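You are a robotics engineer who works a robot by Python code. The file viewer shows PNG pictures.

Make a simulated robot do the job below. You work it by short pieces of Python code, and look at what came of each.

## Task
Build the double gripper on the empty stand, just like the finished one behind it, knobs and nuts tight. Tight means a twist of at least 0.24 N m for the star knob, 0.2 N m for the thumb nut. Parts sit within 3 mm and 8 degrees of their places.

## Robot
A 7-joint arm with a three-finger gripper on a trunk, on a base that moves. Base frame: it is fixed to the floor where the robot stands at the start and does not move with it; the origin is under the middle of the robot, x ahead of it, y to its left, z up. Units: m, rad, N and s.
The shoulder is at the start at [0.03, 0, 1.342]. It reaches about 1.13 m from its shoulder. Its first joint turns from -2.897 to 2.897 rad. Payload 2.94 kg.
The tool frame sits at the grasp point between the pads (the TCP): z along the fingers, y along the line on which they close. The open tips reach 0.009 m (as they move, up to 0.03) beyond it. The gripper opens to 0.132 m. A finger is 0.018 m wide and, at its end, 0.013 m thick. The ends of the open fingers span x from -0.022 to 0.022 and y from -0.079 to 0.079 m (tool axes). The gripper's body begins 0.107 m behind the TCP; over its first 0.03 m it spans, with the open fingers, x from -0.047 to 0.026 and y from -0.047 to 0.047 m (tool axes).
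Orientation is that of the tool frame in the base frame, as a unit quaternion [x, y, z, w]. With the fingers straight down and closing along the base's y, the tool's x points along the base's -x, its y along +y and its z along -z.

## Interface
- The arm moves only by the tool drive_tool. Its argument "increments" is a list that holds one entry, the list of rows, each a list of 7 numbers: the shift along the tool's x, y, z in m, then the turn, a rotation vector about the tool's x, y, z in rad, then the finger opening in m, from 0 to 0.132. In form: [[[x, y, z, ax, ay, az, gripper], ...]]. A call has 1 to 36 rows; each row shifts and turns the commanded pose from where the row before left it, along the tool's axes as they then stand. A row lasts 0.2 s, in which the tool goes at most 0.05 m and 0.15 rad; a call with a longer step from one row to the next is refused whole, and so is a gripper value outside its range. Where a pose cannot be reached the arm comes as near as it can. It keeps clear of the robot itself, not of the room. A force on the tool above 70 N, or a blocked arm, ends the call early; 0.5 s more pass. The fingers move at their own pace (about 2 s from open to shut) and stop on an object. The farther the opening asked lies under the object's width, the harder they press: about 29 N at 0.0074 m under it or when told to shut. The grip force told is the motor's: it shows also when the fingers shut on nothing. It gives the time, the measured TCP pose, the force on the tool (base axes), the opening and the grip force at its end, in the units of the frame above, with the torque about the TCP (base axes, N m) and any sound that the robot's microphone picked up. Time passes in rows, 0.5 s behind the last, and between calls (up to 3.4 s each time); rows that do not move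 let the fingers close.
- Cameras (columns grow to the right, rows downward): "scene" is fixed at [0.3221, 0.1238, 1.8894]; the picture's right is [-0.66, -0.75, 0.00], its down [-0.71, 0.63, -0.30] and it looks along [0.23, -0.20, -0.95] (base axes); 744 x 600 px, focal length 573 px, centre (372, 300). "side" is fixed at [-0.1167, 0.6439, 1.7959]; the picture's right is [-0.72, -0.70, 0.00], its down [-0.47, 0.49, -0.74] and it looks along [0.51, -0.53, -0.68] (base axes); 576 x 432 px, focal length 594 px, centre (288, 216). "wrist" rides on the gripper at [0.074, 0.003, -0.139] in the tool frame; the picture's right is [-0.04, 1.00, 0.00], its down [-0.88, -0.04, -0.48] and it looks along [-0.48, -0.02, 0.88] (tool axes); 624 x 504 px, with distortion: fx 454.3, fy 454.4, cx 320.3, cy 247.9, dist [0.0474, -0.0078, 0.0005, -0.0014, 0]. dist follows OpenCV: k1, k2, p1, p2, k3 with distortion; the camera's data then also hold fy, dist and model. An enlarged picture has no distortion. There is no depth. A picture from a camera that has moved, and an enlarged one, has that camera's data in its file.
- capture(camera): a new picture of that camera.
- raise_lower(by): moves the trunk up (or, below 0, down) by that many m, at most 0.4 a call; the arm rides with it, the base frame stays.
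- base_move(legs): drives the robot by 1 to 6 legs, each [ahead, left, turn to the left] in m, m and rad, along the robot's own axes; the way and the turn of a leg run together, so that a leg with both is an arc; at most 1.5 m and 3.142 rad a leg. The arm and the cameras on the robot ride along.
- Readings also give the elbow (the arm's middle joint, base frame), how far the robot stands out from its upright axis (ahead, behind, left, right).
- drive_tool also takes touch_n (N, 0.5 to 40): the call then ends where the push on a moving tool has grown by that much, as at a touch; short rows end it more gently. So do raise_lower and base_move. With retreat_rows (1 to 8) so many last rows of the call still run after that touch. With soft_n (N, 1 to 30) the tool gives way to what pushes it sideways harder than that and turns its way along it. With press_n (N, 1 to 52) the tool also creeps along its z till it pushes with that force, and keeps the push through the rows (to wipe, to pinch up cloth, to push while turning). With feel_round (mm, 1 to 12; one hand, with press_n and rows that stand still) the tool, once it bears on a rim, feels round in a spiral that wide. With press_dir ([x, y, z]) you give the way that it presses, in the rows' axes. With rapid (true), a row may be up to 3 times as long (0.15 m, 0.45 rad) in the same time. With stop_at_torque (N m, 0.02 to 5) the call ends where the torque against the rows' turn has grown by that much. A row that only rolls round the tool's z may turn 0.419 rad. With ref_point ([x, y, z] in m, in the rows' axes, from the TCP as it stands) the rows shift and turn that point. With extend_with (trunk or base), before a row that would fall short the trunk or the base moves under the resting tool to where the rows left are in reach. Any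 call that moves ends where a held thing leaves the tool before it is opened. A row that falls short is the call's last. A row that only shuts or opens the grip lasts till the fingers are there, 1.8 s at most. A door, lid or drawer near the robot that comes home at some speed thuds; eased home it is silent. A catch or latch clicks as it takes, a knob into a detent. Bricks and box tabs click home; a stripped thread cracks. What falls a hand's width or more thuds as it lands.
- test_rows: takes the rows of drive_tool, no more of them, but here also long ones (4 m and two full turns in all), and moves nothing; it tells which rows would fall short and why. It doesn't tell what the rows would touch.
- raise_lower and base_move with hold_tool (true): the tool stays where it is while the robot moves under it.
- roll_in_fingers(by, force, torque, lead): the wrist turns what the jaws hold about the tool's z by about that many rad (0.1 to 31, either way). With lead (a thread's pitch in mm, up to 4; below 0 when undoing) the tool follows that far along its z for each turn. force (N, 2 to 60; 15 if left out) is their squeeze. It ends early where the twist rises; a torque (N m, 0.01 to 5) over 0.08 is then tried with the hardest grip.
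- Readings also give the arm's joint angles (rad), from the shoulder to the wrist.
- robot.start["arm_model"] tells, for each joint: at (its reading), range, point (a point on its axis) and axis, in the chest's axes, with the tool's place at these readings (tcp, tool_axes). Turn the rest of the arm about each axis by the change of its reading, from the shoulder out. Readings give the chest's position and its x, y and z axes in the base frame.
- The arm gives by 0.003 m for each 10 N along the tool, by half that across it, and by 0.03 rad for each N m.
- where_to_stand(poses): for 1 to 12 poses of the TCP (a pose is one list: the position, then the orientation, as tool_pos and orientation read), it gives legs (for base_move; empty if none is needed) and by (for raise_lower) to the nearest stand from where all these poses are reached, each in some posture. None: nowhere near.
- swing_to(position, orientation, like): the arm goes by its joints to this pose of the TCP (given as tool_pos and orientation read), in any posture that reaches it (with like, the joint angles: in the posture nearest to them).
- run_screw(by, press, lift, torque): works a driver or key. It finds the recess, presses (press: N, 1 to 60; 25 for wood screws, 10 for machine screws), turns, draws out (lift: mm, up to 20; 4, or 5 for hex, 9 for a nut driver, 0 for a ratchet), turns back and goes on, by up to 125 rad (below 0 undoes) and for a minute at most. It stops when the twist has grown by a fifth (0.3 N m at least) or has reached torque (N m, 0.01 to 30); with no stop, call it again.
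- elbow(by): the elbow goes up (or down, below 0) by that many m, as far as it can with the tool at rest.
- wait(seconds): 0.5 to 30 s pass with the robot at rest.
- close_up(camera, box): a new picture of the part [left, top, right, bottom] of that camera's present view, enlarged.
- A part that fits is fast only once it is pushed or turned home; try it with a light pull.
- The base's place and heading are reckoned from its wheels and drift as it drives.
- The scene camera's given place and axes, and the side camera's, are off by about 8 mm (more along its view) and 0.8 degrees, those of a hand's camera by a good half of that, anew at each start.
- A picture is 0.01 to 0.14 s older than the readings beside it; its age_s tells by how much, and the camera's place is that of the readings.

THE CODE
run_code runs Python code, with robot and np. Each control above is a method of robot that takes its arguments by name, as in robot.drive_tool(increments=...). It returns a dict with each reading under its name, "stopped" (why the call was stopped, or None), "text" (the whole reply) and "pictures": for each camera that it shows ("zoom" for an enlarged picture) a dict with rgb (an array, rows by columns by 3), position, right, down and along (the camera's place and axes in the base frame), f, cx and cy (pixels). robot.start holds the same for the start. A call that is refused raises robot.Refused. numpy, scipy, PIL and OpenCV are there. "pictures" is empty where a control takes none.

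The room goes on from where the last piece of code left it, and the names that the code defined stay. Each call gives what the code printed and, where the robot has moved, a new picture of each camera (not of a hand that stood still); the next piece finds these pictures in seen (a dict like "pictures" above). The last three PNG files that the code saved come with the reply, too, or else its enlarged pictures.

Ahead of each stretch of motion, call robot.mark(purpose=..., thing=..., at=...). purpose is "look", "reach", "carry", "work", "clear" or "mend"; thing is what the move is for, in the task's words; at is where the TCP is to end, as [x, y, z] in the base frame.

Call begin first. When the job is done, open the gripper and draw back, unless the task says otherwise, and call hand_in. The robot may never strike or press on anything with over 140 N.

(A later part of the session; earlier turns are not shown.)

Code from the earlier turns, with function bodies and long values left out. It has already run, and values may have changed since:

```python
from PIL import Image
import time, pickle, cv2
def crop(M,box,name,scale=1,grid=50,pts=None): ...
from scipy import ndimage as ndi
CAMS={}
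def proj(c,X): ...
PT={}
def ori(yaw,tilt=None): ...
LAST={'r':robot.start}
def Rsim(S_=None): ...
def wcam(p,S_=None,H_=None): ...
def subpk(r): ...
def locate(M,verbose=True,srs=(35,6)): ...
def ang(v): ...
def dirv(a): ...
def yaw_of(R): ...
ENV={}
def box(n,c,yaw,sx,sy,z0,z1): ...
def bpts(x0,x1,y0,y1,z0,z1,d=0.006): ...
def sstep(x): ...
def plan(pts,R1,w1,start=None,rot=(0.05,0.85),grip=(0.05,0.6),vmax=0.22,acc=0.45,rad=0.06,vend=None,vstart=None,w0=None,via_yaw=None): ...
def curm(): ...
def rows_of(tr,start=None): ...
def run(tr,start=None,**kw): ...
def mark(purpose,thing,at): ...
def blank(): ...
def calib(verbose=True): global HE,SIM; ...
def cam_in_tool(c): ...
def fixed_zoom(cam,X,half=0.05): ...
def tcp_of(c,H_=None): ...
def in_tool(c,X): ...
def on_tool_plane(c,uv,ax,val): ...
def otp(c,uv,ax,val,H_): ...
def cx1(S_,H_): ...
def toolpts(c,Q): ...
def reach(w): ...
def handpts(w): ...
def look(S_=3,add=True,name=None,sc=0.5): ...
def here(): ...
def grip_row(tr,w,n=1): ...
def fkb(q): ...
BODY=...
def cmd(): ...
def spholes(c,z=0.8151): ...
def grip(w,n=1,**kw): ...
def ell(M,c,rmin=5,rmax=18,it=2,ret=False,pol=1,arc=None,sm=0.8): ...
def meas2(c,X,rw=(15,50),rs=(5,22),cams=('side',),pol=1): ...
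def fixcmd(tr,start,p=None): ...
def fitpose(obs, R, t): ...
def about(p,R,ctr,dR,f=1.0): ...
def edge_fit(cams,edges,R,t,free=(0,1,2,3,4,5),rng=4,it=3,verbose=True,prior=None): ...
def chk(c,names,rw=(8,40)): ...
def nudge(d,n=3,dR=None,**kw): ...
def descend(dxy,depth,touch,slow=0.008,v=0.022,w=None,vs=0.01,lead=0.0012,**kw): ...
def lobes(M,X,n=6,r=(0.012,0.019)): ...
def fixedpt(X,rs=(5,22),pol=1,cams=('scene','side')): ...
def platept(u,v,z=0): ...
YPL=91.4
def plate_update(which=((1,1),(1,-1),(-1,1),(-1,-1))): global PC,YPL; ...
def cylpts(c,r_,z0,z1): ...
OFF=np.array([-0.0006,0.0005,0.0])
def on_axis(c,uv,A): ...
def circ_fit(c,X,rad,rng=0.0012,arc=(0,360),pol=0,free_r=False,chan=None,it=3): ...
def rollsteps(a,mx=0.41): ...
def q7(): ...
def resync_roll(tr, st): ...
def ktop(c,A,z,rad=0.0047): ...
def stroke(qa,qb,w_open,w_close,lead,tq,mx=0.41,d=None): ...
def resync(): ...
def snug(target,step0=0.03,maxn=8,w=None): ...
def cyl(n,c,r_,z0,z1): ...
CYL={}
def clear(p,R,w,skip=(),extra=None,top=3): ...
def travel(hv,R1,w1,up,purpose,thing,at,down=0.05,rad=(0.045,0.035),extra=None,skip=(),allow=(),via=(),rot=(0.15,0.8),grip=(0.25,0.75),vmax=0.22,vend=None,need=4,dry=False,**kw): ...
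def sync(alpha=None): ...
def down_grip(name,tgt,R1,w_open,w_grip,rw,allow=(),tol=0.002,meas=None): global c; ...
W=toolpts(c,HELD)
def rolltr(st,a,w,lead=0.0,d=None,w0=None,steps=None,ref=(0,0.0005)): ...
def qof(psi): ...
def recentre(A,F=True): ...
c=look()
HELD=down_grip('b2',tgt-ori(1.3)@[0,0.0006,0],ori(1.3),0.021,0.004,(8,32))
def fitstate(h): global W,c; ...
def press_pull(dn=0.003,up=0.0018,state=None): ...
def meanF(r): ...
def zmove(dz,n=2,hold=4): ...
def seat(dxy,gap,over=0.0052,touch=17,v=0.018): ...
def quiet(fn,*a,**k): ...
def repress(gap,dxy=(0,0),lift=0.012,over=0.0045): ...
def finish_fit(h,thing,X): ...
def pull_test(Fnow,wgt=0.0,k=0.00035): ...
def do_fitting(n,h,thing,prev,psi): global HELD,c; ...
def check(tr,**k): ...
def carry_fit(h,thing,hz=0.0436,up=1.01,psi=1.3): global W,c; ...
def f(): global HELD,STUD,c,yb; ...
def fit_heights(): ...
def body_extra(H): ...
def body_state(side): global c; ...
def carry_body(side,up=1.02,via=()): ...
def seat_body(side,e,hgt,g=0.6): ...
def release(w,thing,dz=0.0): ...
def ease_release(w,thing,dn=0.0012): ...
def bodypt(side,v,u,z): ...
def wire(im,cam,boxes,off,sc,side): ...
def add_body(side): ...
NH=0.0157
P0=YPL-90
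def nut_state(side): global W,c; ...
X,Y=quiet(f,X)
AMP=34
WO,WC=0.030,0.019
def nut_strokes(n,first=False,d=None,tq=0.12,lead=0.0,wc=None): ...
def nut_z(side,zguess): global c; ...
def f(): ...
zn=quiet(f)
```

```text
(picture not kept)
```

```python
def run_nut(side,zn,maxcalls=8):
    for i in range(maxcalls):
        p,R=here(); F=np.array(LAST['r']['wrist_force']); d=STUD[side]-(p+R@[0,0.0003,0])+F*0.00008; d[2]=0
        if np.linalg.norm(d)<0.0006: d*=0
        tip=p[2]-0.0296-0.9273
        if abs(tip-0.002)>0.0006: d[2]=(0.002-tip)*0.7
        r=nut_strokes(3,d=d*[0.7,0.7,1]); z2=nut_z(side,zn-0.0005)
        if r['stopped']: return z2,True
        assert z2<zn-0.0002, 'not sinking'
        zn=z2
    return zn,False
zn,stopped=quiet(run_nut,'R',zn); print(stopped,LAST['r']['stopped'])
```

```text
t 360.9 F [-0.6, 4.7, 1.6] T [0.12, 0.06, 0.06] w 0.0244 gf 16.9 stop None
   seen gap 3.53 miss [-0.05 -0.06] ok 0.83 r 3.64 tips over jaw 2.5 nut in tool [-0.001   0.0001  0.0215] yaw -31.9
t 372.2 F [-2.6, 3.6, 1.0] T [0.1, -0.02, -0.02] w 0.0247 gf 16.9 stop None
   seen gap 3.02 miss [0.02 0.02] ok 0.81 r 3.64 tips over jaw 1.8 nut in tool [-0.0003  0.0008  0.0213] yaw -32.8
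t 376.9 F [0.1, -1.8, 2.1] T [0.0, -0.08, 0.01] w 0.0299 gf 0.0 stop stopped in row 11: the torque grew by the amount a
   seen gap 2.77 miss [-0.02 -0.03] ok 0.79 r 3.65 tips over jaw 2.0 nut in tool [0.0007 0.0009 0.0217] yaw -31.6
True stopped in row 11: the torque grew by the amount asked; the commanded pose is now the measured one
at 377 s; pictures: scene, wrist, side, none.png
```

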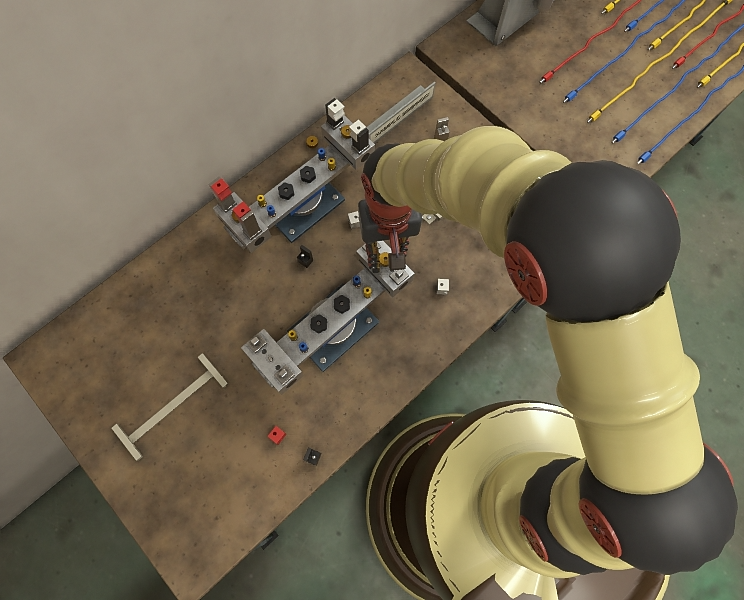

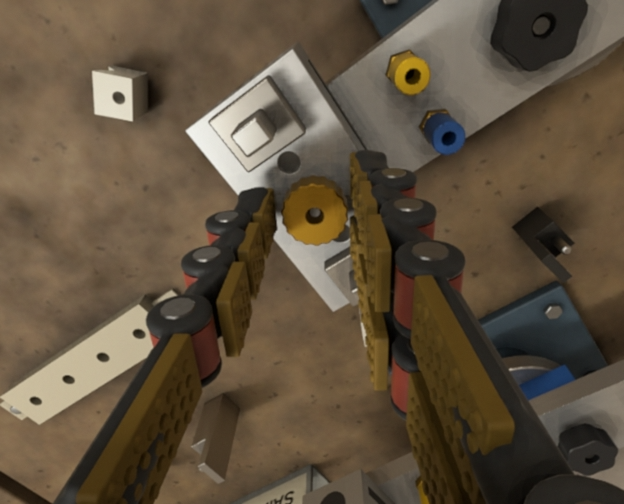

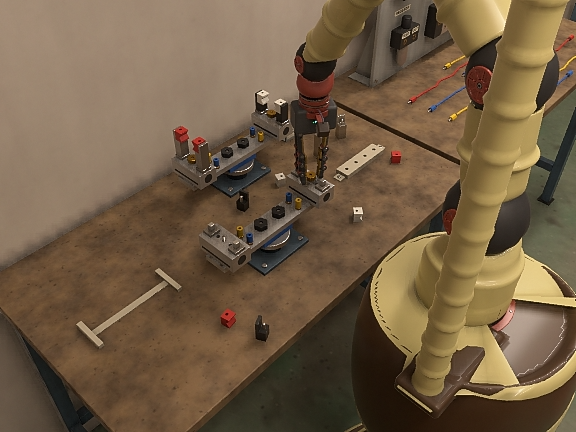

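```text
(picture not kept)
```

```python
AMP=31
def rebase():
    p,R=here(); LAST['cmd']=(p-OFF,R)
rebase(); LAST['wcmd']=WO
def run_nut(side,zn,maxcalls=8,tq=0.13):
    for i in range(maxcalls):
        p,R=here(); F=np.array(LAST['r']['wrist_force']); d=STUD[side]-(p+R@[0,0.0003,0])+F*0.00004; d[2]=0
        if np.linalg.norm(d)<0.0006: d*=0
        tip=p[2]-0.0296-0.9273
        if abs(tip-0.0021)>0.0005: d[2]=(0.0021-tip)*0.7
        r=nut_strokes(3,d=d*[0.6,0.6,1],tq=tq); z2=nut_z(side,zn-0.0005)
        if r['stopped']: return z2,True
        assert z2<zn-0.0002, 'not sinking'
        zn=z2
    return zn,False
zn,stopped=quiet(run_nut,'R',zn); print(stopped,LAST['r']['stopped'])
```

```text
t 387.1 F [-0.5, 3.2, 0.4] T [0.05, -0.02, 0.02] w 0.0245 gf 17.1 stop None
   seen gap 2.33 miss [-0.04 -0.06] ok 0.87 r 3.64 tips over jaw 1.6 nut in tool [-0.0005  0.0002  0.0218] yaw -29.2
t 398.0 F [1.2, 1.0, 0.0] T [-0.06, 0.09, 0.02] w 0.0245 gf 16.1 stop None
   seen gap 1.93 miss [-0.05 -0.07] ok 0.86 r 3.63 tips over jaw 1.8 nut in tool [-0.0007  0.      0.0224] yaw -29.0
t 408.6 F [-2.7, -1.1, 2.6] T [-0.04, -0.01, 0.0] w 0.0246 gf 16.4 stop None
   seen gap 1.34 miss [-0.05 -0.08] ok 0.83 r 3.63 tips over jaw 2.0 nut in tool [0.     0.0007 0.0232] yaw -29.1
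t 413.0 F [-2.3, -0.2, 1.6] T [0.07, -0.01, 0.02] w 0.0297 gf 0.0 stop stopped in row 11: the torque grew by the amount
   seen gap 1.40 miss [-0.01 -0.01] ok 0.78 r 3.63 tips over jaw 1.6 nut in tool [-0.0006  0.0002  0.0228] yaw -17.9
True stopped in row 11: the torque grew by the amount asked; the commanded pose is now the measured one
at 413 s; pictures: scene, wrist, side, none.png
```

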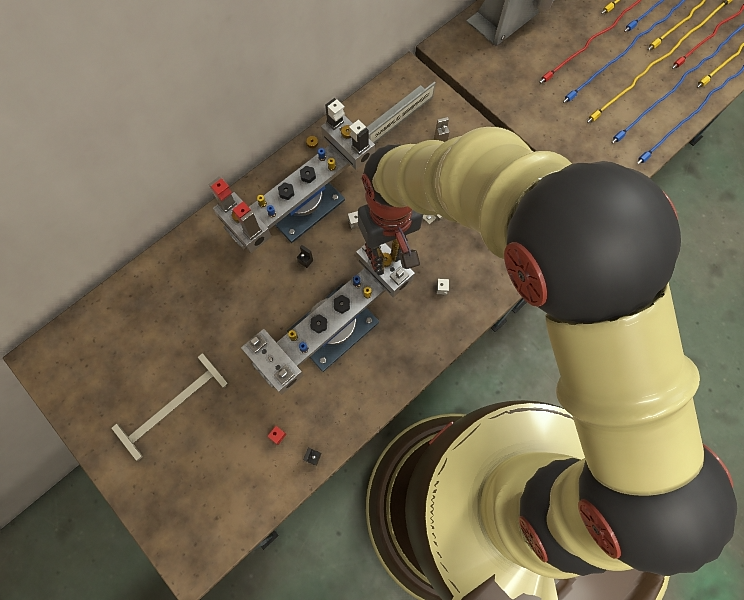

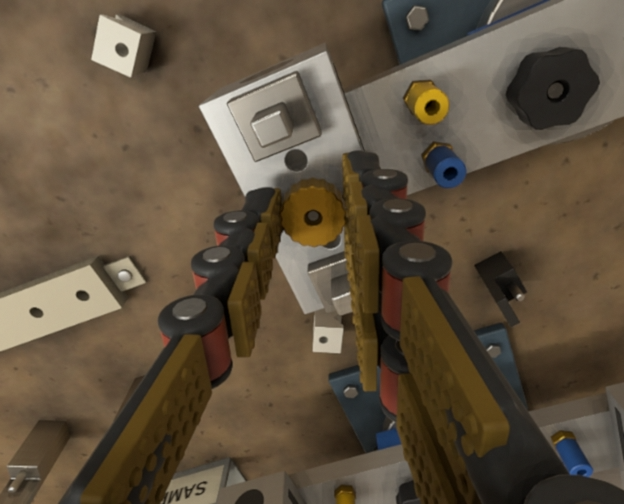

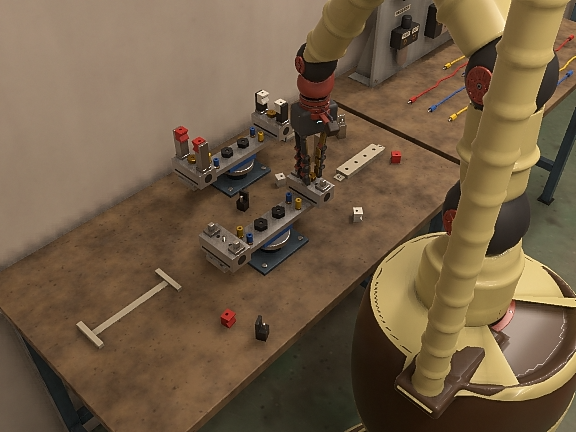

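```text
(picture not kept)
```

```python
r=robot.wait(seconds=0.5); LAST['r']=r; print(meanF(r),r['wrist_torque'],r['gripper_width'])
zn=quiet(nut_z,'R',zn); p,R=here()
zs=fixed_zoom('side',STUD['R']); zc=fixed_zoom('scene',STUD['R'])
w=r['gripper_width']; Q=toolpts(c,[[x,y,reach(w)] for x in(-.022,-.004,.004,.022) for y in(w/2,w/2+.013)])
Image.fromarray(np.hstack([crop(zs,[188,116,388,316],None,3.5,50,pts=proj(zs,Q)),crop(zc,[252,180,492,420],None,700/240,50,pts=proj(zc,Q))])).save('s1.png')
```

```text
[-0.39 -0.56  1.48] [-0.03, -0.08, -0.04] 0.0297
   seen gap 1.40 miss [-0.02 -0.04] ok 0.76 r 3.62 tips over jaw 1.8 nut in tool [-0.0001  0.0008  0.023 ] yaw -17.7
at 413 s; pictures: scene, wrist, side, none.png, s1.png
```

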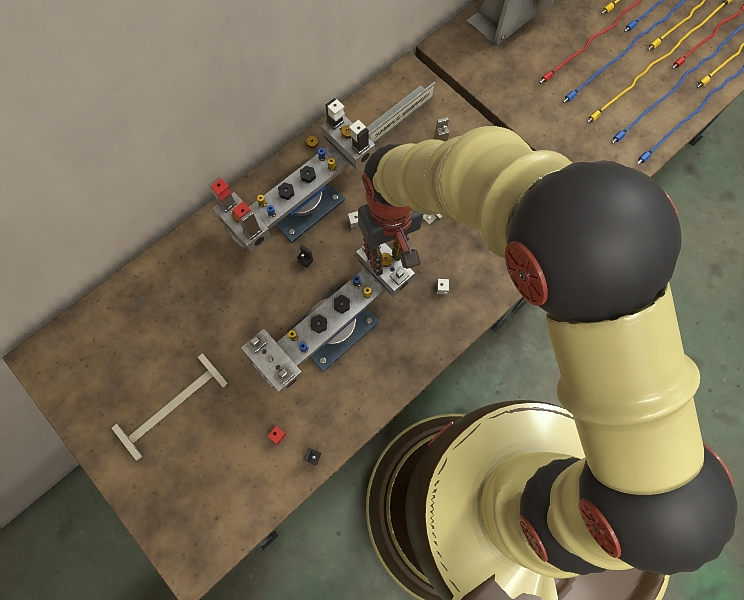

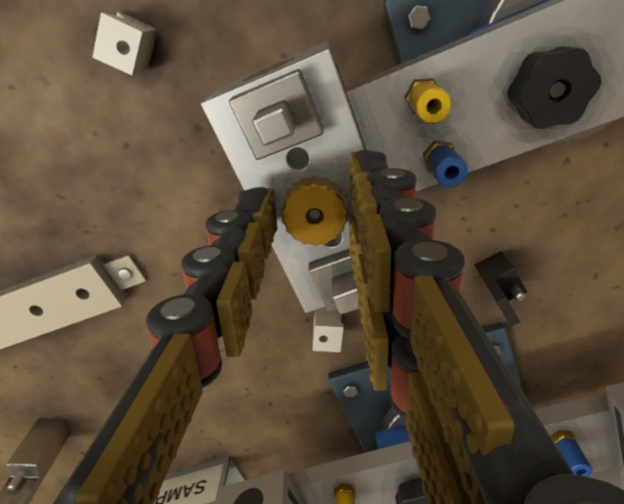

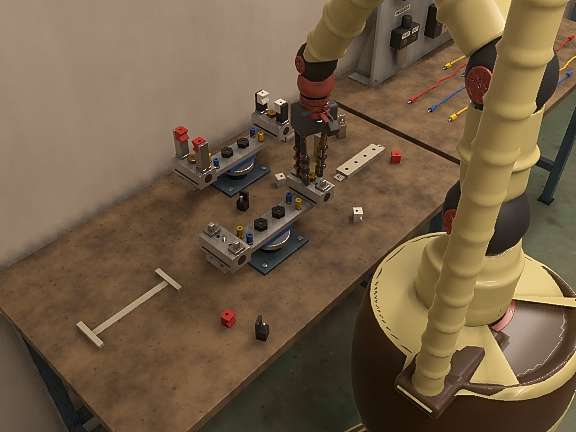

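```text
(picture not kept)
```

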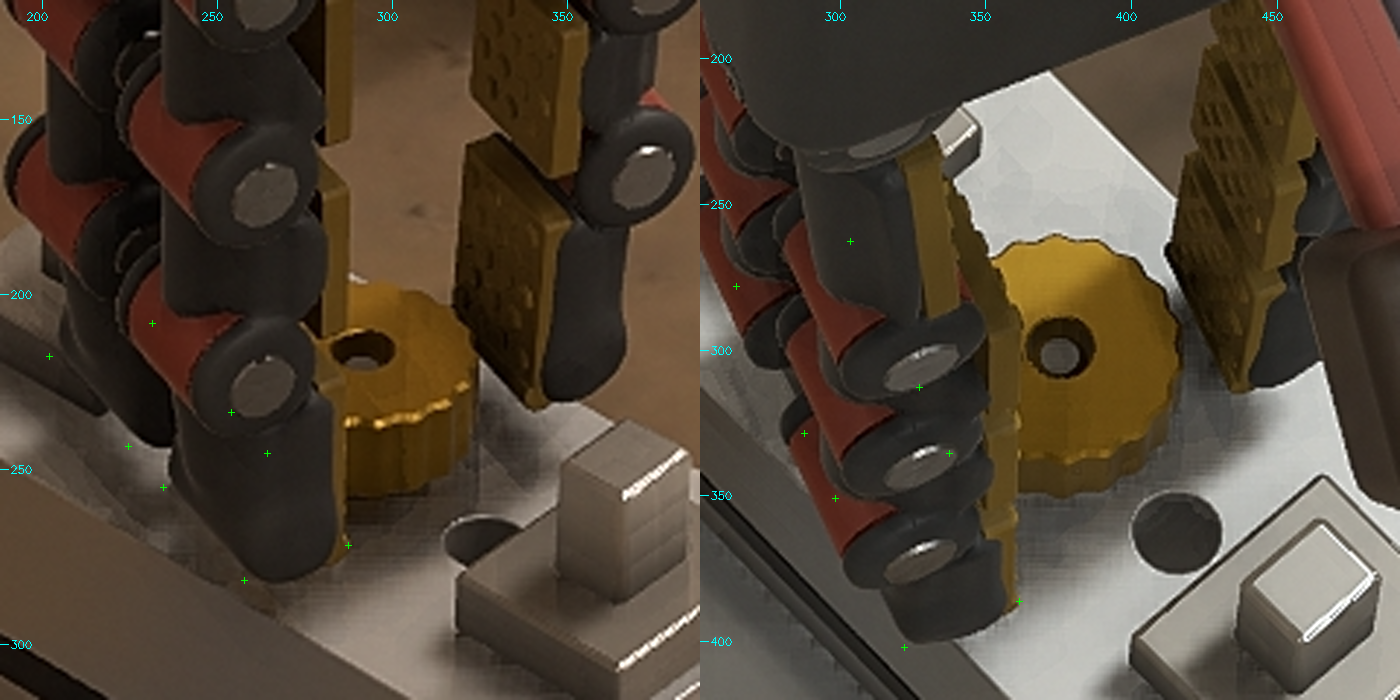

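```python
rebase(); LAST['wcmd']=WO; TIP=0.0035
def run_nut(side,zn,maxcalls=8,tq=0.13,n=3):
    for i in range(maxcalls):
        p,R=here(); F=np.array(LAST['r']['wrist_force']); d=STUD[side]-(p+R@[0,0.0003,0])+F*0.00004; d[2]=0
        if np.linalg.norm(d)<0.0006: d*=0
        tip=p[2]-0.0296-0.9273
        if abs(tip-TIP)>0.0004: d[2]=(TIP-tip)*0.85
        r=nut_strokes(n,d=d*[0.6,0.6,1],tq=tq); z2=nut_z(side,zn-0.00017*n)
        if r['stopped']: return z2,True
        if z2>zn-0.00006*n: print('   seen: not sinking'); return z2,False
        zn=z2
    return zn,False
zn,stopped=quiet(run_nut,'R',zn,3,n=2); print(stopped,LAST['r']['stopped'])
```

```text
t 420.0 F [0.6, -3.3, 0.6] T [-0.02, -0.05, 0.02] w 0.025 gf 16.7 stop None
   seen gap 0.88 miss [-0.07 -0.1 ] ok 0.84 r 3.63 tips over jaw 2.7 nut in tool [0.0003 0.0009 0.0244] yaw -29.1
t 427.5 F [-0.4, 0.0, 1.0] T [0.03, -0.03, -0.09] w 0.025 gf 17.0 stop stopped in row 20: the torque grew by the amount
   seen gap 0.65 miss [-0.03 -0.05] ok 0.84 r 3.63 tips over jaw 3.5 nut in tool [-0.0019  0.0004  0.0254] yaw -21.6
True stopped in row 20: the torque grew by the amount asked; the commanded pose is now the measured one
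at 427 s; pictures: scene, wrist, side, none.png
```

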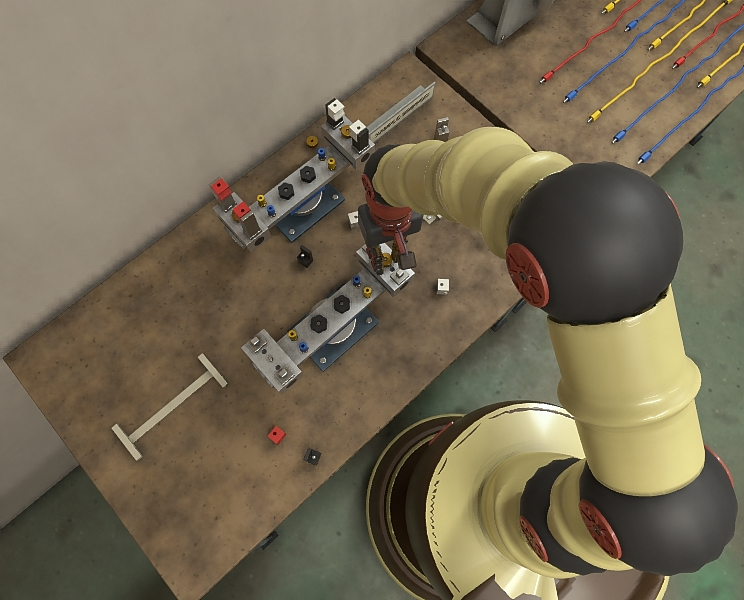

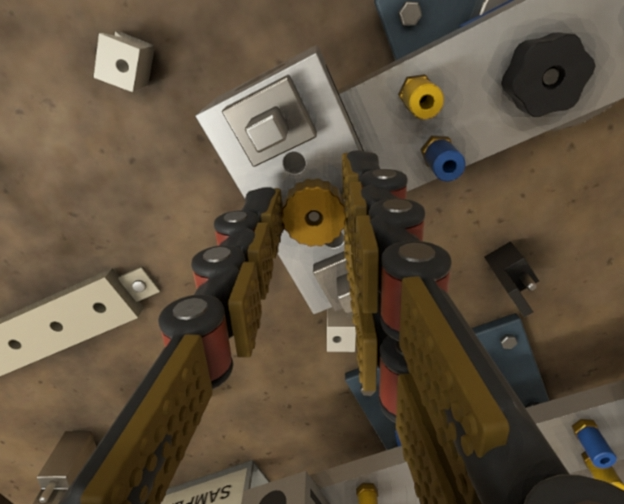

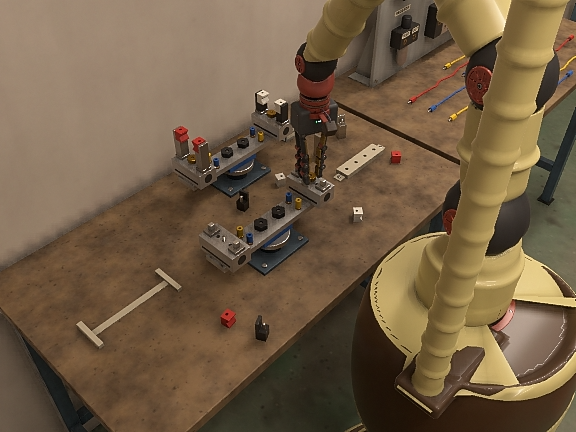

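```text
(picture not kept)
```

```python
def knurl(side,z,n=None):
    tt=np.radians(np.arange(0,360,1.0)); p,R=here(); y0=np.radians(yaw_of(R))
    m=np.abs(np.cos(tt-y0))>0.45   # skip the parts hidden by the pads
    A=np.array([*STUD[side][:2],z]); im=ndi.gaussian_filter(c['rgb'].astype(float),(0.8,0.8,0)); im=im[...,0]-im[...,2]
    V=0
    for r_ in(0.0122,0.0124,0.0126):
        U=proj(c,A+r_*np.c_[np.cos(tt),np.sin(tt),0*tt])-0.5; V=V+ndi.map_coordinates(im,[U[:,1],U[:,0]],order=1)
    V=V-ndi.gaussian_filter1d(V,12,mode='wrap'); m2=m&(np.cos(tt-y0)>0)
    sp={k:np.sum(V[m2]*np.exp(1j*k*tt[m2])) for k in range(12,26)}; n=n or max(sp,key=lambda k:abs(sp[k]))
    return n,np.degrees(np.angle(sp[n]))/n,abs(sp[n])/np.sum(np.abs(V[m2]))
print(knurl('R',zn),knurl('R',zn,18))
def regrip_hard(side,psi):
    p,R=here(); d=STUD[side]-(p+R@[0,0.0003,0]); d[2]=0; rebase(); st=cmd()
    tr=[(st[0],st[1],WO)]+rolltr(st,np.radians(yaw_of(st[1])-psi),WO,d=d*0.8,ref=(0,0.0003)); tr+=[(*tr[-1][:2],WO),(*tr[-1][:2],0.012)]
    return run(tr,start=st)
def turn(side,a,n=None):
    global zn
    st=cmd(); n=n or max(2,int(a/0.05)); tr=rolltr(st,a,LAST['wcmd'],steps=[a/n]*n,ref=(0,0.0003)); tr+=[tr[-1]]*2
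    r=run(tr,start=st); zn=nut_z(side,zn); k=knurl(side,zn,18); print('   seen knurl %.1f q %.2f hand %.1f twist %.2f'%(k[1],k[2],yaw_of(here()[1]),r['wrist_torque'][2])); return r['wrist_torque'][2]
def f():
    global zn
    regrip_hard('R',P0+27); zn=nut_z('R',zn); print('   seen knurl',knurl('R',zn,18)); turn('R',0.15)
quiet(f)
```

```text
(18, np.float64(8.200055944786321), np.float64(0.7645535760957658)) (18, np.float64(8.200055944786321), np.float64(0.7645535760957658))
t 430.3 F [1.1, -2.4, -0.6] T [-0.05, -0.01, 0.05] w 0.025 gf 28.8 stop None
   seen gap -0.09 miss [ 0.03 -0.06] ok 0.78 r 3.42 tips over jaw 3.3 nut in tool [0.0003 0.0005 0.0259] yaw 28.6
   seen knurl (18, np.float64(8.282667161940399), np.float64(0.7797734748655741))
t 431.2 F [-0.4, -2.2, -0.5] T [-0.18, 0.04, 0.17] w 0.0243 gf 28.9 stop None
   seen gap -0.02 miss [ 0.02 -0.07] ok 0.69 r 3.44 tips over jaw 3.3 nut in tool [-0.0008  0.0002  0.0258] yaw 20.5
   seen knurl 7.9 q 0.77 hand 20.5 twist 0.17
at 431 s; pictures: scene, wrist, side, none.png
```

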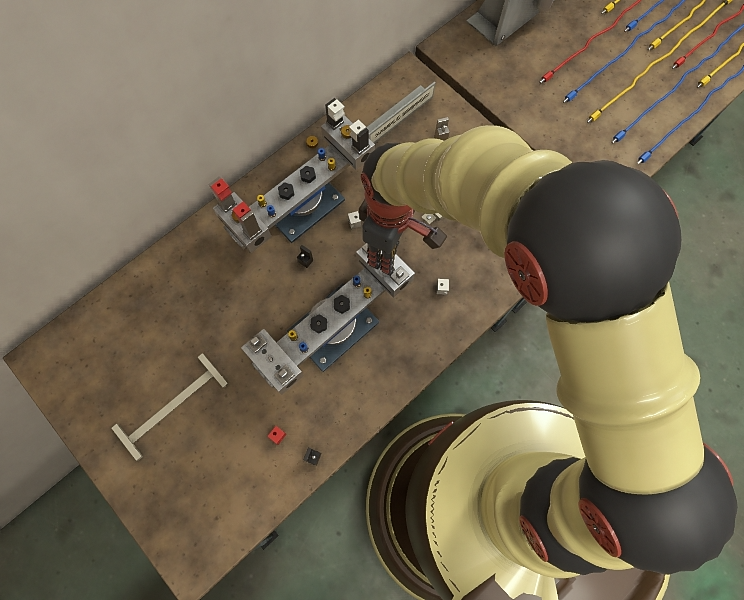

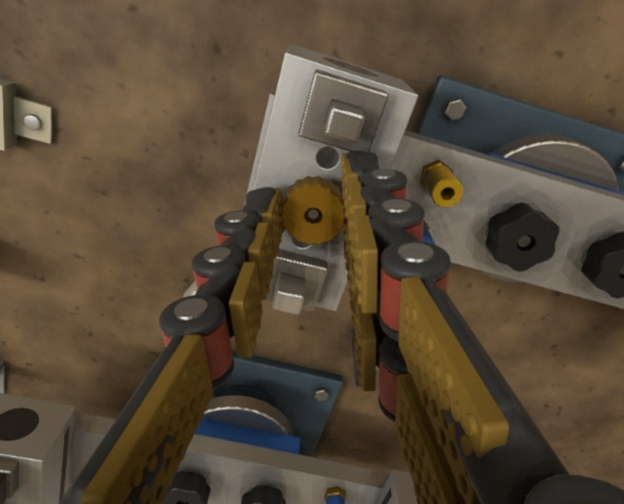

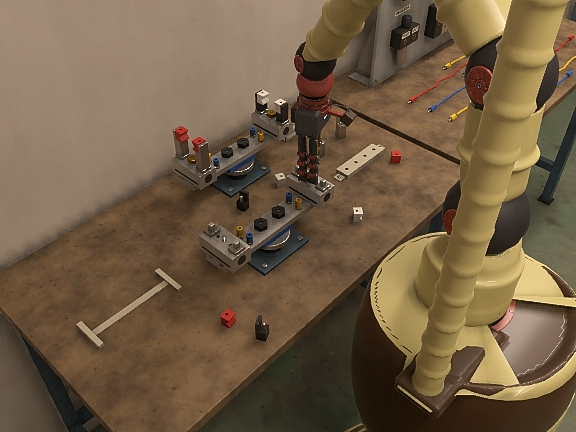

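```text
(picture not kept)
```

```python
import inspect
from PIL import Image
r=robot.capture(camera='wrist'); Image.fromarray(r['pictures']['wrist']['rgb']).save('w.png')
r=robot.capture(camera='scene'); Image.fromarray(r['pictures']['scene']['rgb']).save('s.png')
r=robot.capture(camera='side'); Image.fromarray(r['pictures']['side']['rgb']).save('d.png')
print(cmd()[0],yaw_of(cmd()[1]),here()[0],yaw_of(here()[1]))
```

```text
[ 0.5946 -0.163   0.9604] 19.72522044291856 [ 0.5938 -0.163   0.9602] 20.482746158827407
at 431 s; pictures: w.png, s.png, d.png
```

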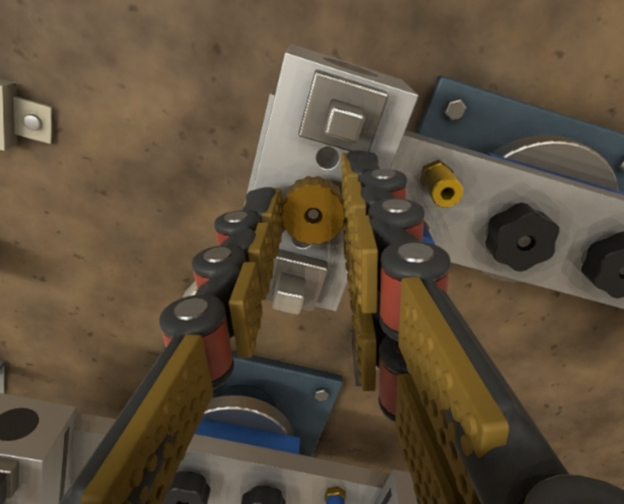

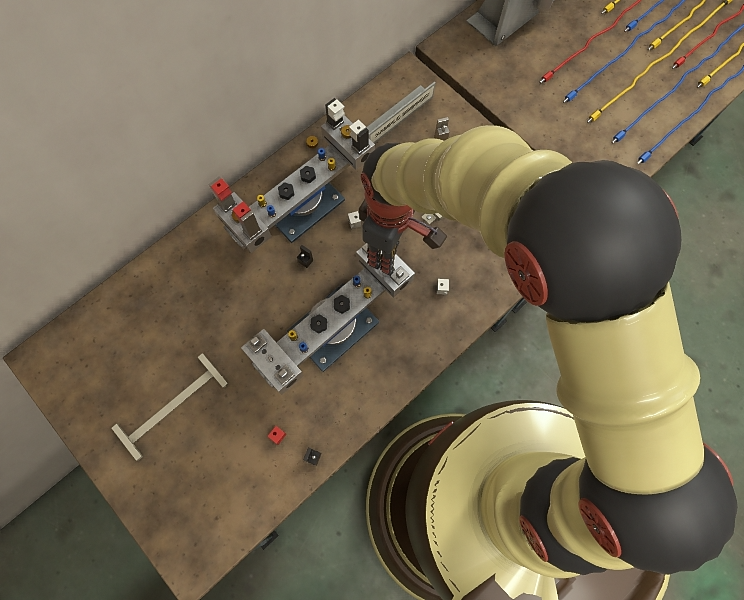

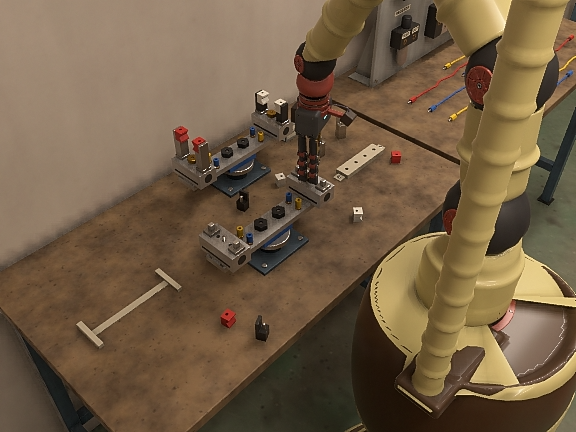

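```python
mark('work','right thumb nut',cmd()[0])
T=quiet(turn,'R',0.16)
print(LAST['r']['text'])
```

```text
t 432.3 F [-3.5, -1.1, 1.7] T [-0.01, 0.08, 0.26] w 0.0243 gf 28.6 stop None
   seen gap 0.09 miss [ 0.   -0.04] ok 0.66 r 3.43 tips over jaw 3.3 nut in tool [-0.0009  0.0001  0.0258] yaw 11.2
   seen knurl 0.8 q 0.78 hand 11.2 twist 0.26
t: 432.3
tool_pos: [0.5949, -0.1608, 0.9584]
orientation: [-0.096, 0.995, 0.006, -0.003]
wrist_force: [-3.5, -1.1, 1.7]
mean force: [-3.16, -1.21, 2.36]
wrist_torque: [-0.01, 0.08, 0.26]
gripper_width: 0.0243
gripper_force: 28.6
joint angles: [0.257, 0.112, 0.648, 1.778, 0.016, 0.611, -0.466]
elbow: [0.3327, -0.0941, 1.5467]
joints allow a turn about the tool's z of: [3.316, -2.443]
trunk travel left (down, up): [-0.254, 0.286]
robot x, y, heading: [0.1023, -0.0396, -0.002]
stands out: [0.557, 0.299, 0.271, 0.27]
chest position: [0.1038, -0.0416, 1.1909]
chest axes: [[1.0, -0.0026, -0.0033], [0.0026, 1.0, 0.0], [0.0033, 0.0, 1.0]]
at 432 s; pictures: scene, wrist, side, none.png
```

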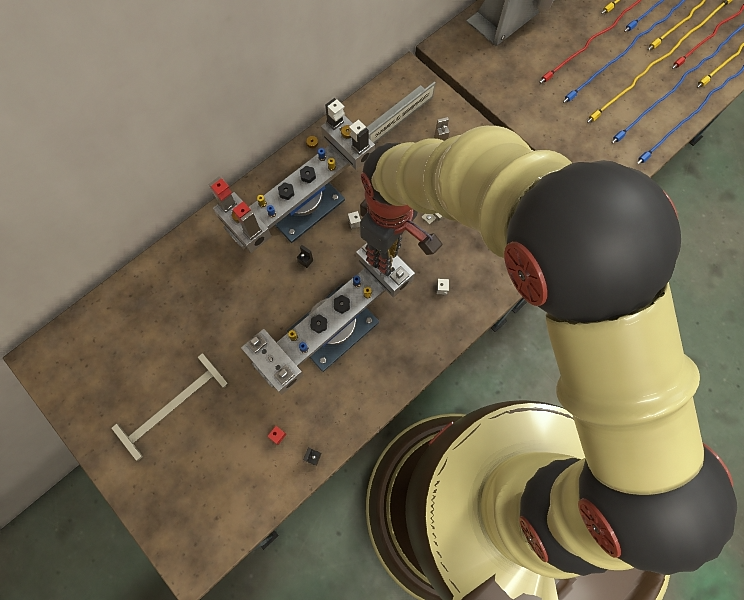

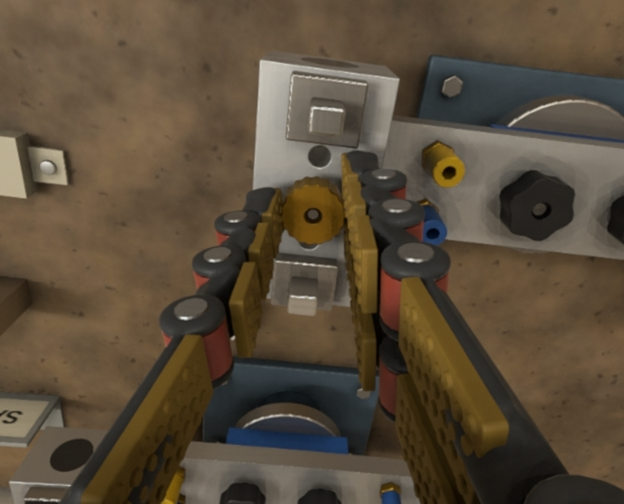

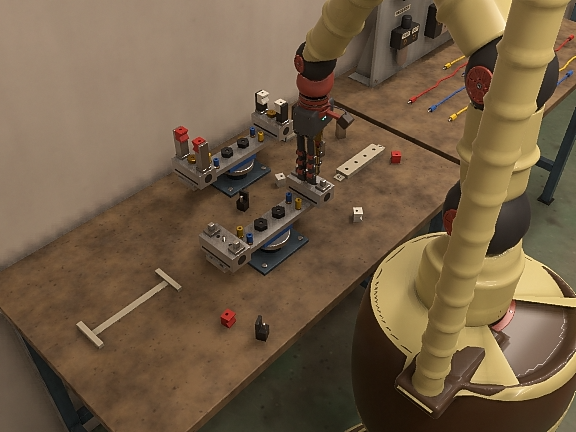

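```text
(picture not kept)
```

```python
T=quiet(turn,'R',0.07)
print(LAST['r']['text'][:260])
```

```text
t 433.2 F [-2.1, -0.9, 1.2] T [-0.08, 0.1, 0.34] w 0.0243 gf 28.6 stop None
   seen gap 0.55 miss [ 0.  -0.1] ok 0.73 r 3.63 tips over jaw 3.2 nut in tool [-0.001   0.0001  0.0252] yaw 7.6
   seen knurl -2.3 q 0.77 hand 7.6 twist 0.34
t: 433.2
tool_pos: [0.5947, -0.1607, 0.9583]
orientation: [-0.065, 0.998, 0.006, -0.001]
wrist_force: [-2.1, -0.9, 1.2]
mean force: [-3.09, -1.03, 1.8]
wrist_torque: [-0.08, 0.1, 0.34]
gripper_width: 0.0243
gripper_force: 28.6
joint angles: [0.258, 0.112, 0.64
at 433 s; pictures: scene, wrist, side, none.png
```

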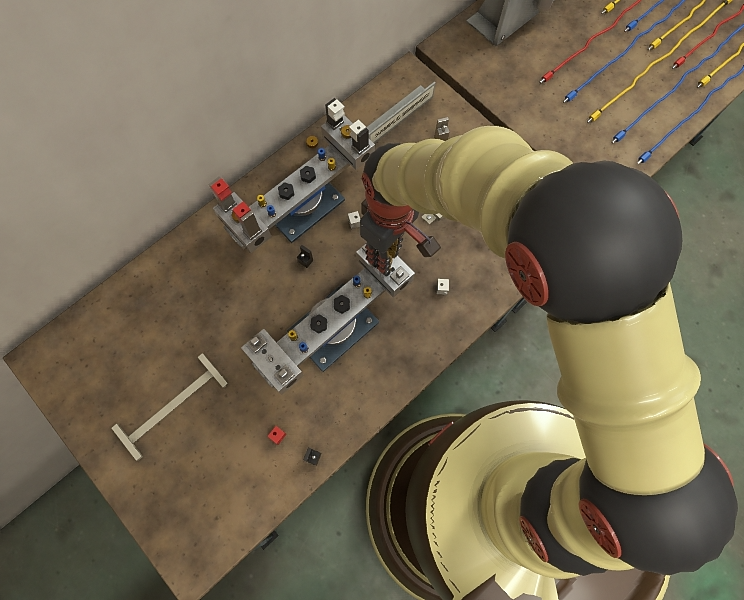

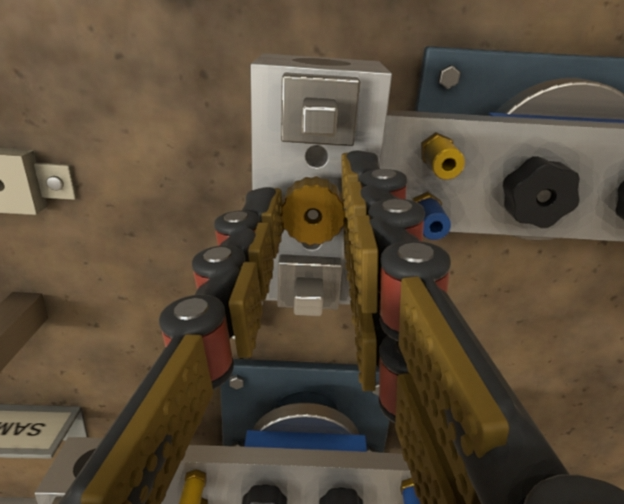

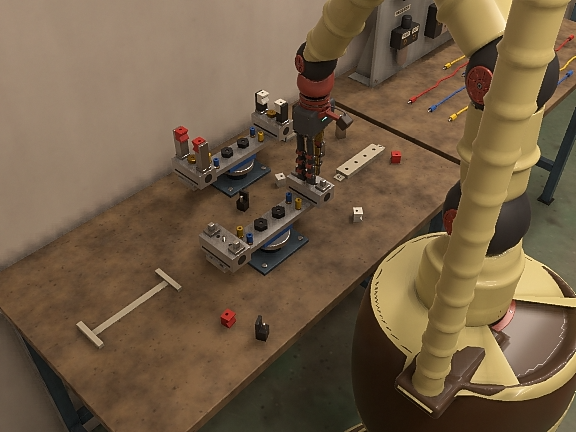

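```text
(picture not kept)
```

```python
for k,v in ENV.items(): print(k,v[0].round(4),'yaw %.1f'%np.degrees(np.arctan2(v[1][1,0],v[1][0,0])),(2*v[2]).round(4))
for k,v in CYL.items(): print(k,v)
print(PT['nut2'],HELD,TIP,AMP,WO,WC)
```

```text
table [ 0.68   -0.05    0.7496] yaw 1.1 [0.6    1.1    0.0993]
wall [ 1.09 -0.05  1.25] yaw 1.1 [0.2 3.  2.5]
s_plate [ 0.8437 -0.1505  0.8655] yaw 1.2 [0.058 0.333 0.031]
s_mid [ 0.8437 -0.1505  0.893 ] yaw 1.2 [0.046 0.17  0.026]
s_stand [ 0.8437 -0.1505  0.8066] yaw 1.2 [0.112  0.15   0.0147]
s_fl [ 0.8437 -0.1505  0.8246] yaw 1.2 [0.092  0.092  0.0507]
s_bR [ 0.8467 -0.2861  0.9085] yaw 1.2 [0.103 0.052 0.057]
s_bL [ 0.8407 -0.0148  0.9085] yaw 1.2 [0.103 0.052 0.057]
s_fR [ 0.8467 -0.2861  0.95  ] yaw 1.2 [0.096 0.024 0.06 ]
s_fL [ 0.8407 -0.0148  0.96  ] yaw 1.2 [0.096 0.024 0.08 ]
sign [ 0.87   -0.44    0.8296] yaw 1.2 [0.06   0.2    0.0607]
rack [ 0.645  -0.424   0.8066] yaw 1.1 [0.04   0.2    0.0147]
stand [ 0.5914 -0.0262  0.8066] yaw 1.1 [0.112  0.15   0.0147]
flange [ 0.5914 -0.0262  0.8246] yaw 1.1 [0.08   0.08   0.0507]
wp1 [ 0.5089 -0.245   0.8121] yaw -134.5 [0.021  0.0236 0.0257]
wp2 [ 0.7375 -0.2072  0.8121] yaw 65.7 [0.021  0.0236 0.0257]
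rp1 [ 0.5816 -0.4984  0.8121] yaw -45.4 [0.021  0.0236 0.0257]
rp2 [0.4975 0.1868 0.8121] yaw -168.5 [0.021  0.0236 0.0257]
steelA [ 0.7644 -0.481   0.8342] yaw 154.6 [0.021  0.0235 0.0697]
steelB [ 0.7489 -0.372   0.8342] yaw -90.2 [0.021  0.0235 0.0697]
blackA [ 0.7373 -0.0741  0.8242] yaw 103.4 [0.021  0.0235 0.0497]
blackB [0.4234 0.1613 0.8242] yaw -151.8 [0.021  0.0235 0.0497]
spacer [ 0.5914 -0.0262  0.8571] yaw 91.3 [0.091  0.056  0.0162]
plate [ 0.5913 -0.0268  0.8721] yaw 91.4 [0.331  0.058  0.0138]
Hbar [0.6745 0.305  0.8032] yaw 1.1 [0.016  0.2    0.0077]
HeL [0.671  0.405  0.8047] yaw 1.1 [0.084  0.014  0.0107]
HeR [0.675  0.206  0.8047] yaw 1.1 [0.084  0.014  0.0107]
bodyL [0.5881 0.1091 0.8988] yaw 1.3 [0.103  0.0516 0.0397]
jawLb [0.6259 0.1099 0.923 ] yaw 1.3 [0.0237 0.0265 0.0086]
pegLb [0.6259 0.1099 0.9349] yaw 1.3 [0.0096 0.0116 0.0152]
jawLf [0.5503 0.1082 0.923 ] yaw 1.3 [0.0237 0.0265 0.0086]
pegLf [0.5503 0.1082 0.9349] yaw 1.3 [0.0096 0.0116 0.0152]
bodyR [ 0.5943 -0.1622  0.8988] yaw 1.3 [0.103  0.0516 0.0397]
jawRb [ 0.6321 -0.1614  0.923 ] yaw 1.3 [0.0237 0.0265 0.0086]
pegRb [ 0.6321 -0.1614  0.9349] yaw 1.3 [0.0096 0.0116 0.0152]
jawRf [ 0.5565 -0.1631  0.923 ] yaw 1.3 [0.0237 0.0265 0.0086]
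pegRf [ 0.5565 -0.1631  0.9349] yaw 1.3 [0.0096 0.0116 0.0152]
knobR (array([ 0.5921, -0.0541,  0.8953]), 0.0163, 0.879, 0.898)
nut2 (array([ 0.9431, -0.2606,  0.815 ]), 0.0128, 0.7993, 0.815)
knobL (array([0.5908, 0.0017, 0.8953]), 0.0163, 0.879, 0.898)
fitLf (array([0.5744, 0.0508, 0.879 ]), 0.0068, 0.879, 0.905)
fitRb (array([ 0.6079, -0.104 ,  0.879 ]), 0.0068, 0.879, 0.905)
fitLb (array([0.6044, 0.0515, 0.879 ]), 0.0068, 0.879, 0.905)
studL (array([0.5881, 0.1091, 0.933 ]), 0.003, 0.9187, 0.933)
fitRf (array([ 0.5779, -0.1047,  0.879 ]), 0.0068, 0.879, 0.905)
studR (array([ 0.5943, -0.1622,  0.933 ]), 0.003, 0.9187, 0.933)
[ 0.9431 -0.2606  0.815 ] [0.0005 0.     0.0209] 0.0035 31 0.03 0.019
at 433 s; pictures: none, as the robot has not moved
```

```python
CYL['nutR']=(np.array([*STUD['R'][:2],0.935]),0.0128,0.9187,0.9352); CYL.pop('studR',None)
z=fixed_zoom('scene',PT['nut2']); Image.fromarray(z['rgb']).save('a.png')
z=fixed_zoom('side',PT['nut2']); Image.fromarray(z['rgb']).save('b.png')
print(BODY.min(0),BODY.max(0),len(BODY))
N=PT['nut2']; res=[]
for psi in range(-90,91,10):
  for tx in range(-24,25,3):
    for ty in range(-12,13,3):
        R=ori(psi,[tx,ty,0]); g=N-[0,0,0.004]   # middle of the gripped band
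        p=g-R[:,2]*0.0245
        d=min(clear(p-R[:,2]*s,R,0.040,skip=('nut2','table'),top=1)[0] for s in(0,0.04,0.09))
        res.append((d[0],d[1],psi,tx,ty))
res.sort(reverse=True)
for x in res[:15]: print(x)
for lim in(0,3,6,9,12):
    print(lim,[x for x in res if np.hypot(x[3],x[4])<=lim+0.5][:4])
```

```text
[-0.048 -0.046 -0.3  ] [ 0.098  0.046 -0.107] 790
(13.8, 's_bR', 0, -24, -6)
(12.9, 'wall', -10, -24, -6)
(11.4, 'wall', -90, -21, -9)
(11.3, 'wall', -90, -24, -9)
(11.3, 's_bR', 0, -24, -9)
(11.2, 's_stand', 10, -15, -6)
(11.2, 's_stand', 10, -18, -6)
(11.1, 's_bR', -20, -21, -6)
(10.9, 's_stand', 10, -21, -6)
(10.9, 's_stand', 10, -24, -6)
(10.9, 's_mid', -20, -24, -6)
(10.9, 's_bR', -90, -18, -9)
(10.8, 's_mid', -10, -24, -9)
(10.8, 's_bR', 0, -21, -6)
(10.6, 'wall', -90, -18, -6)
0 [(2.4, 's_fR', 90, 0, 0), (2.4, 's_fR', -90, 0, 0), (1.1, 'wall', -80, 0, 0), (-0.2, 'wall', -10, 0, 0)]
3 [(4.7, 's_bR', -10, 0, -3), (2.5, 's_fR', 90, -3, 0), (2.5, 's_fR', -90, -3, 0), (2.4, 's_fR', 90, 0, 0)]
6 [(5.7, 's_fR', 0, -3, -3), (4.9, 's_fR', -10, -3, -3), (4.7, 's_bR', -10, 0, -3), (2.7, 's_fR', 90, -6, 0)]
9 [(9.4, 'wall', 0, -6, -3), (9.2, 'wall', 0, -9, -3), (5.7, 's_fR', 0, -3, -3), (5.3, 's_fR', -10, -9, -3)]
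12 [(9.4, 'wall', 0, -6, -3), (9.2, 'wall', 0, -9, -3), (9.0, 'wall', 0, -12, -3), (7.0, 'wall', 10, -12, -3)]
at 433 s; pictures: a.png, b.png
```

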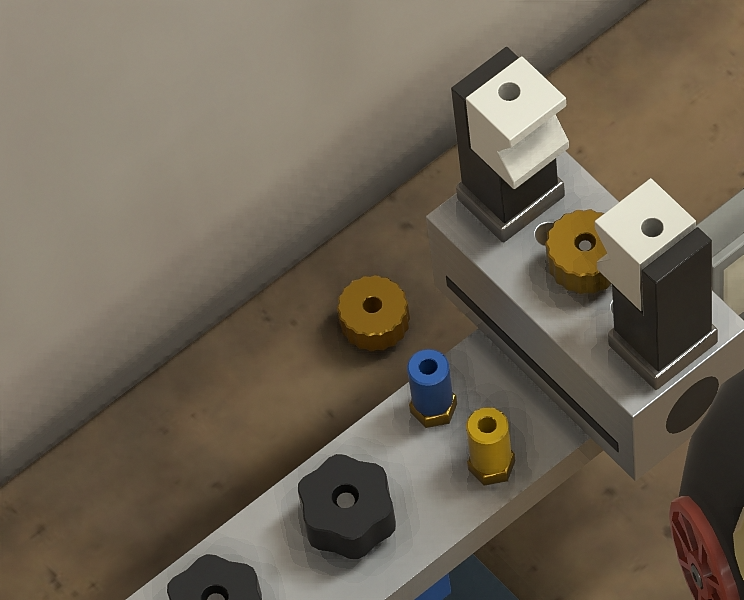

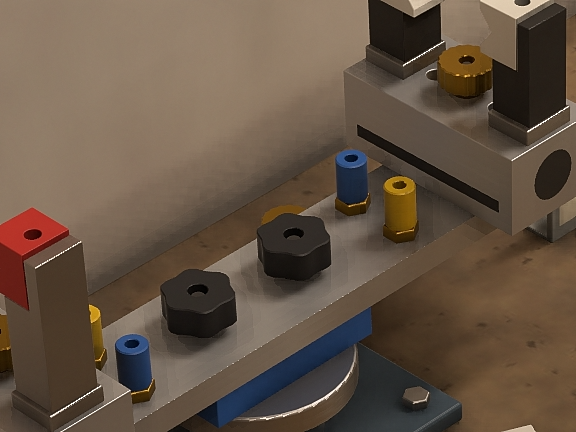

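```python
p,R=here()
def zoomx(cam,X,k=3):
    c=CAMS[cam]; u=proj(cam,X)/6; W,H=(744,600) if cam=='scene' else (576,432)
    w,h=W//k,H//k; x0=int(np.clip(u[0]-w/2,0,W-w)); y0=int(np.clip(u[1]-h/2,0,H-h))
    p=robot.close_up(camera=cam,box=[x0,y0,x0+w,y0+h])['pictures']['zoom']
    return dict(c,f=p['f'],cx=p['cx'],cy=p['cy'],rgb=p['rgb'])
for cam,nm in(('side','a'),('scene','b')):
    z=zoomx(cam,p+[0,0,0.15],3 if cam=='side' else 4); im=z['rgb'].copy(); im=cv2.resize(im,None,fx=1.6,fy=1.6,interpolation=cv2.INTER_CUBIC)
    U=proj(z,BODY@R.T+p)*1.6
    for u in U: cv2.circle(im,(int(u[0]),int(u[1])),1,(0,255,0),-1)
    Image.fromarray(im).save(nm+'.png')
z=zoomx('scene',[0.99,0.3,0.4],1) if False else None
im=robot.capture(camera='scene')['pictures']['scene']['rgb'].copy(); im=cv2.resize(im,None,fx=2,fy=2,interpolation=cv2.INTER_CUBIC)
cw,Rw,hw=ENV['wall']; ct,Rt,ht=ENV['table']
for y in np.arange(-1.4,1.4,0.04):
    X=cw+Rw@[-hw[0],y,0]; X[2]=0; u=proj('scene',X)/3; cv2.circle(im,(int(u[0]),int(u[1])),1,(255,0,0),-1)
    X=ct+Rt@[ht[0],y,ht[2]]; u=proj('scene',X)/3; cv2.circle(im,(int(u[0]),int(u[1])),1,(0,255,0),-1)
Image.fromarray(im).save('c.png')
```

```text
at 433 s; pictures: a.png, b.png, c.png
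```

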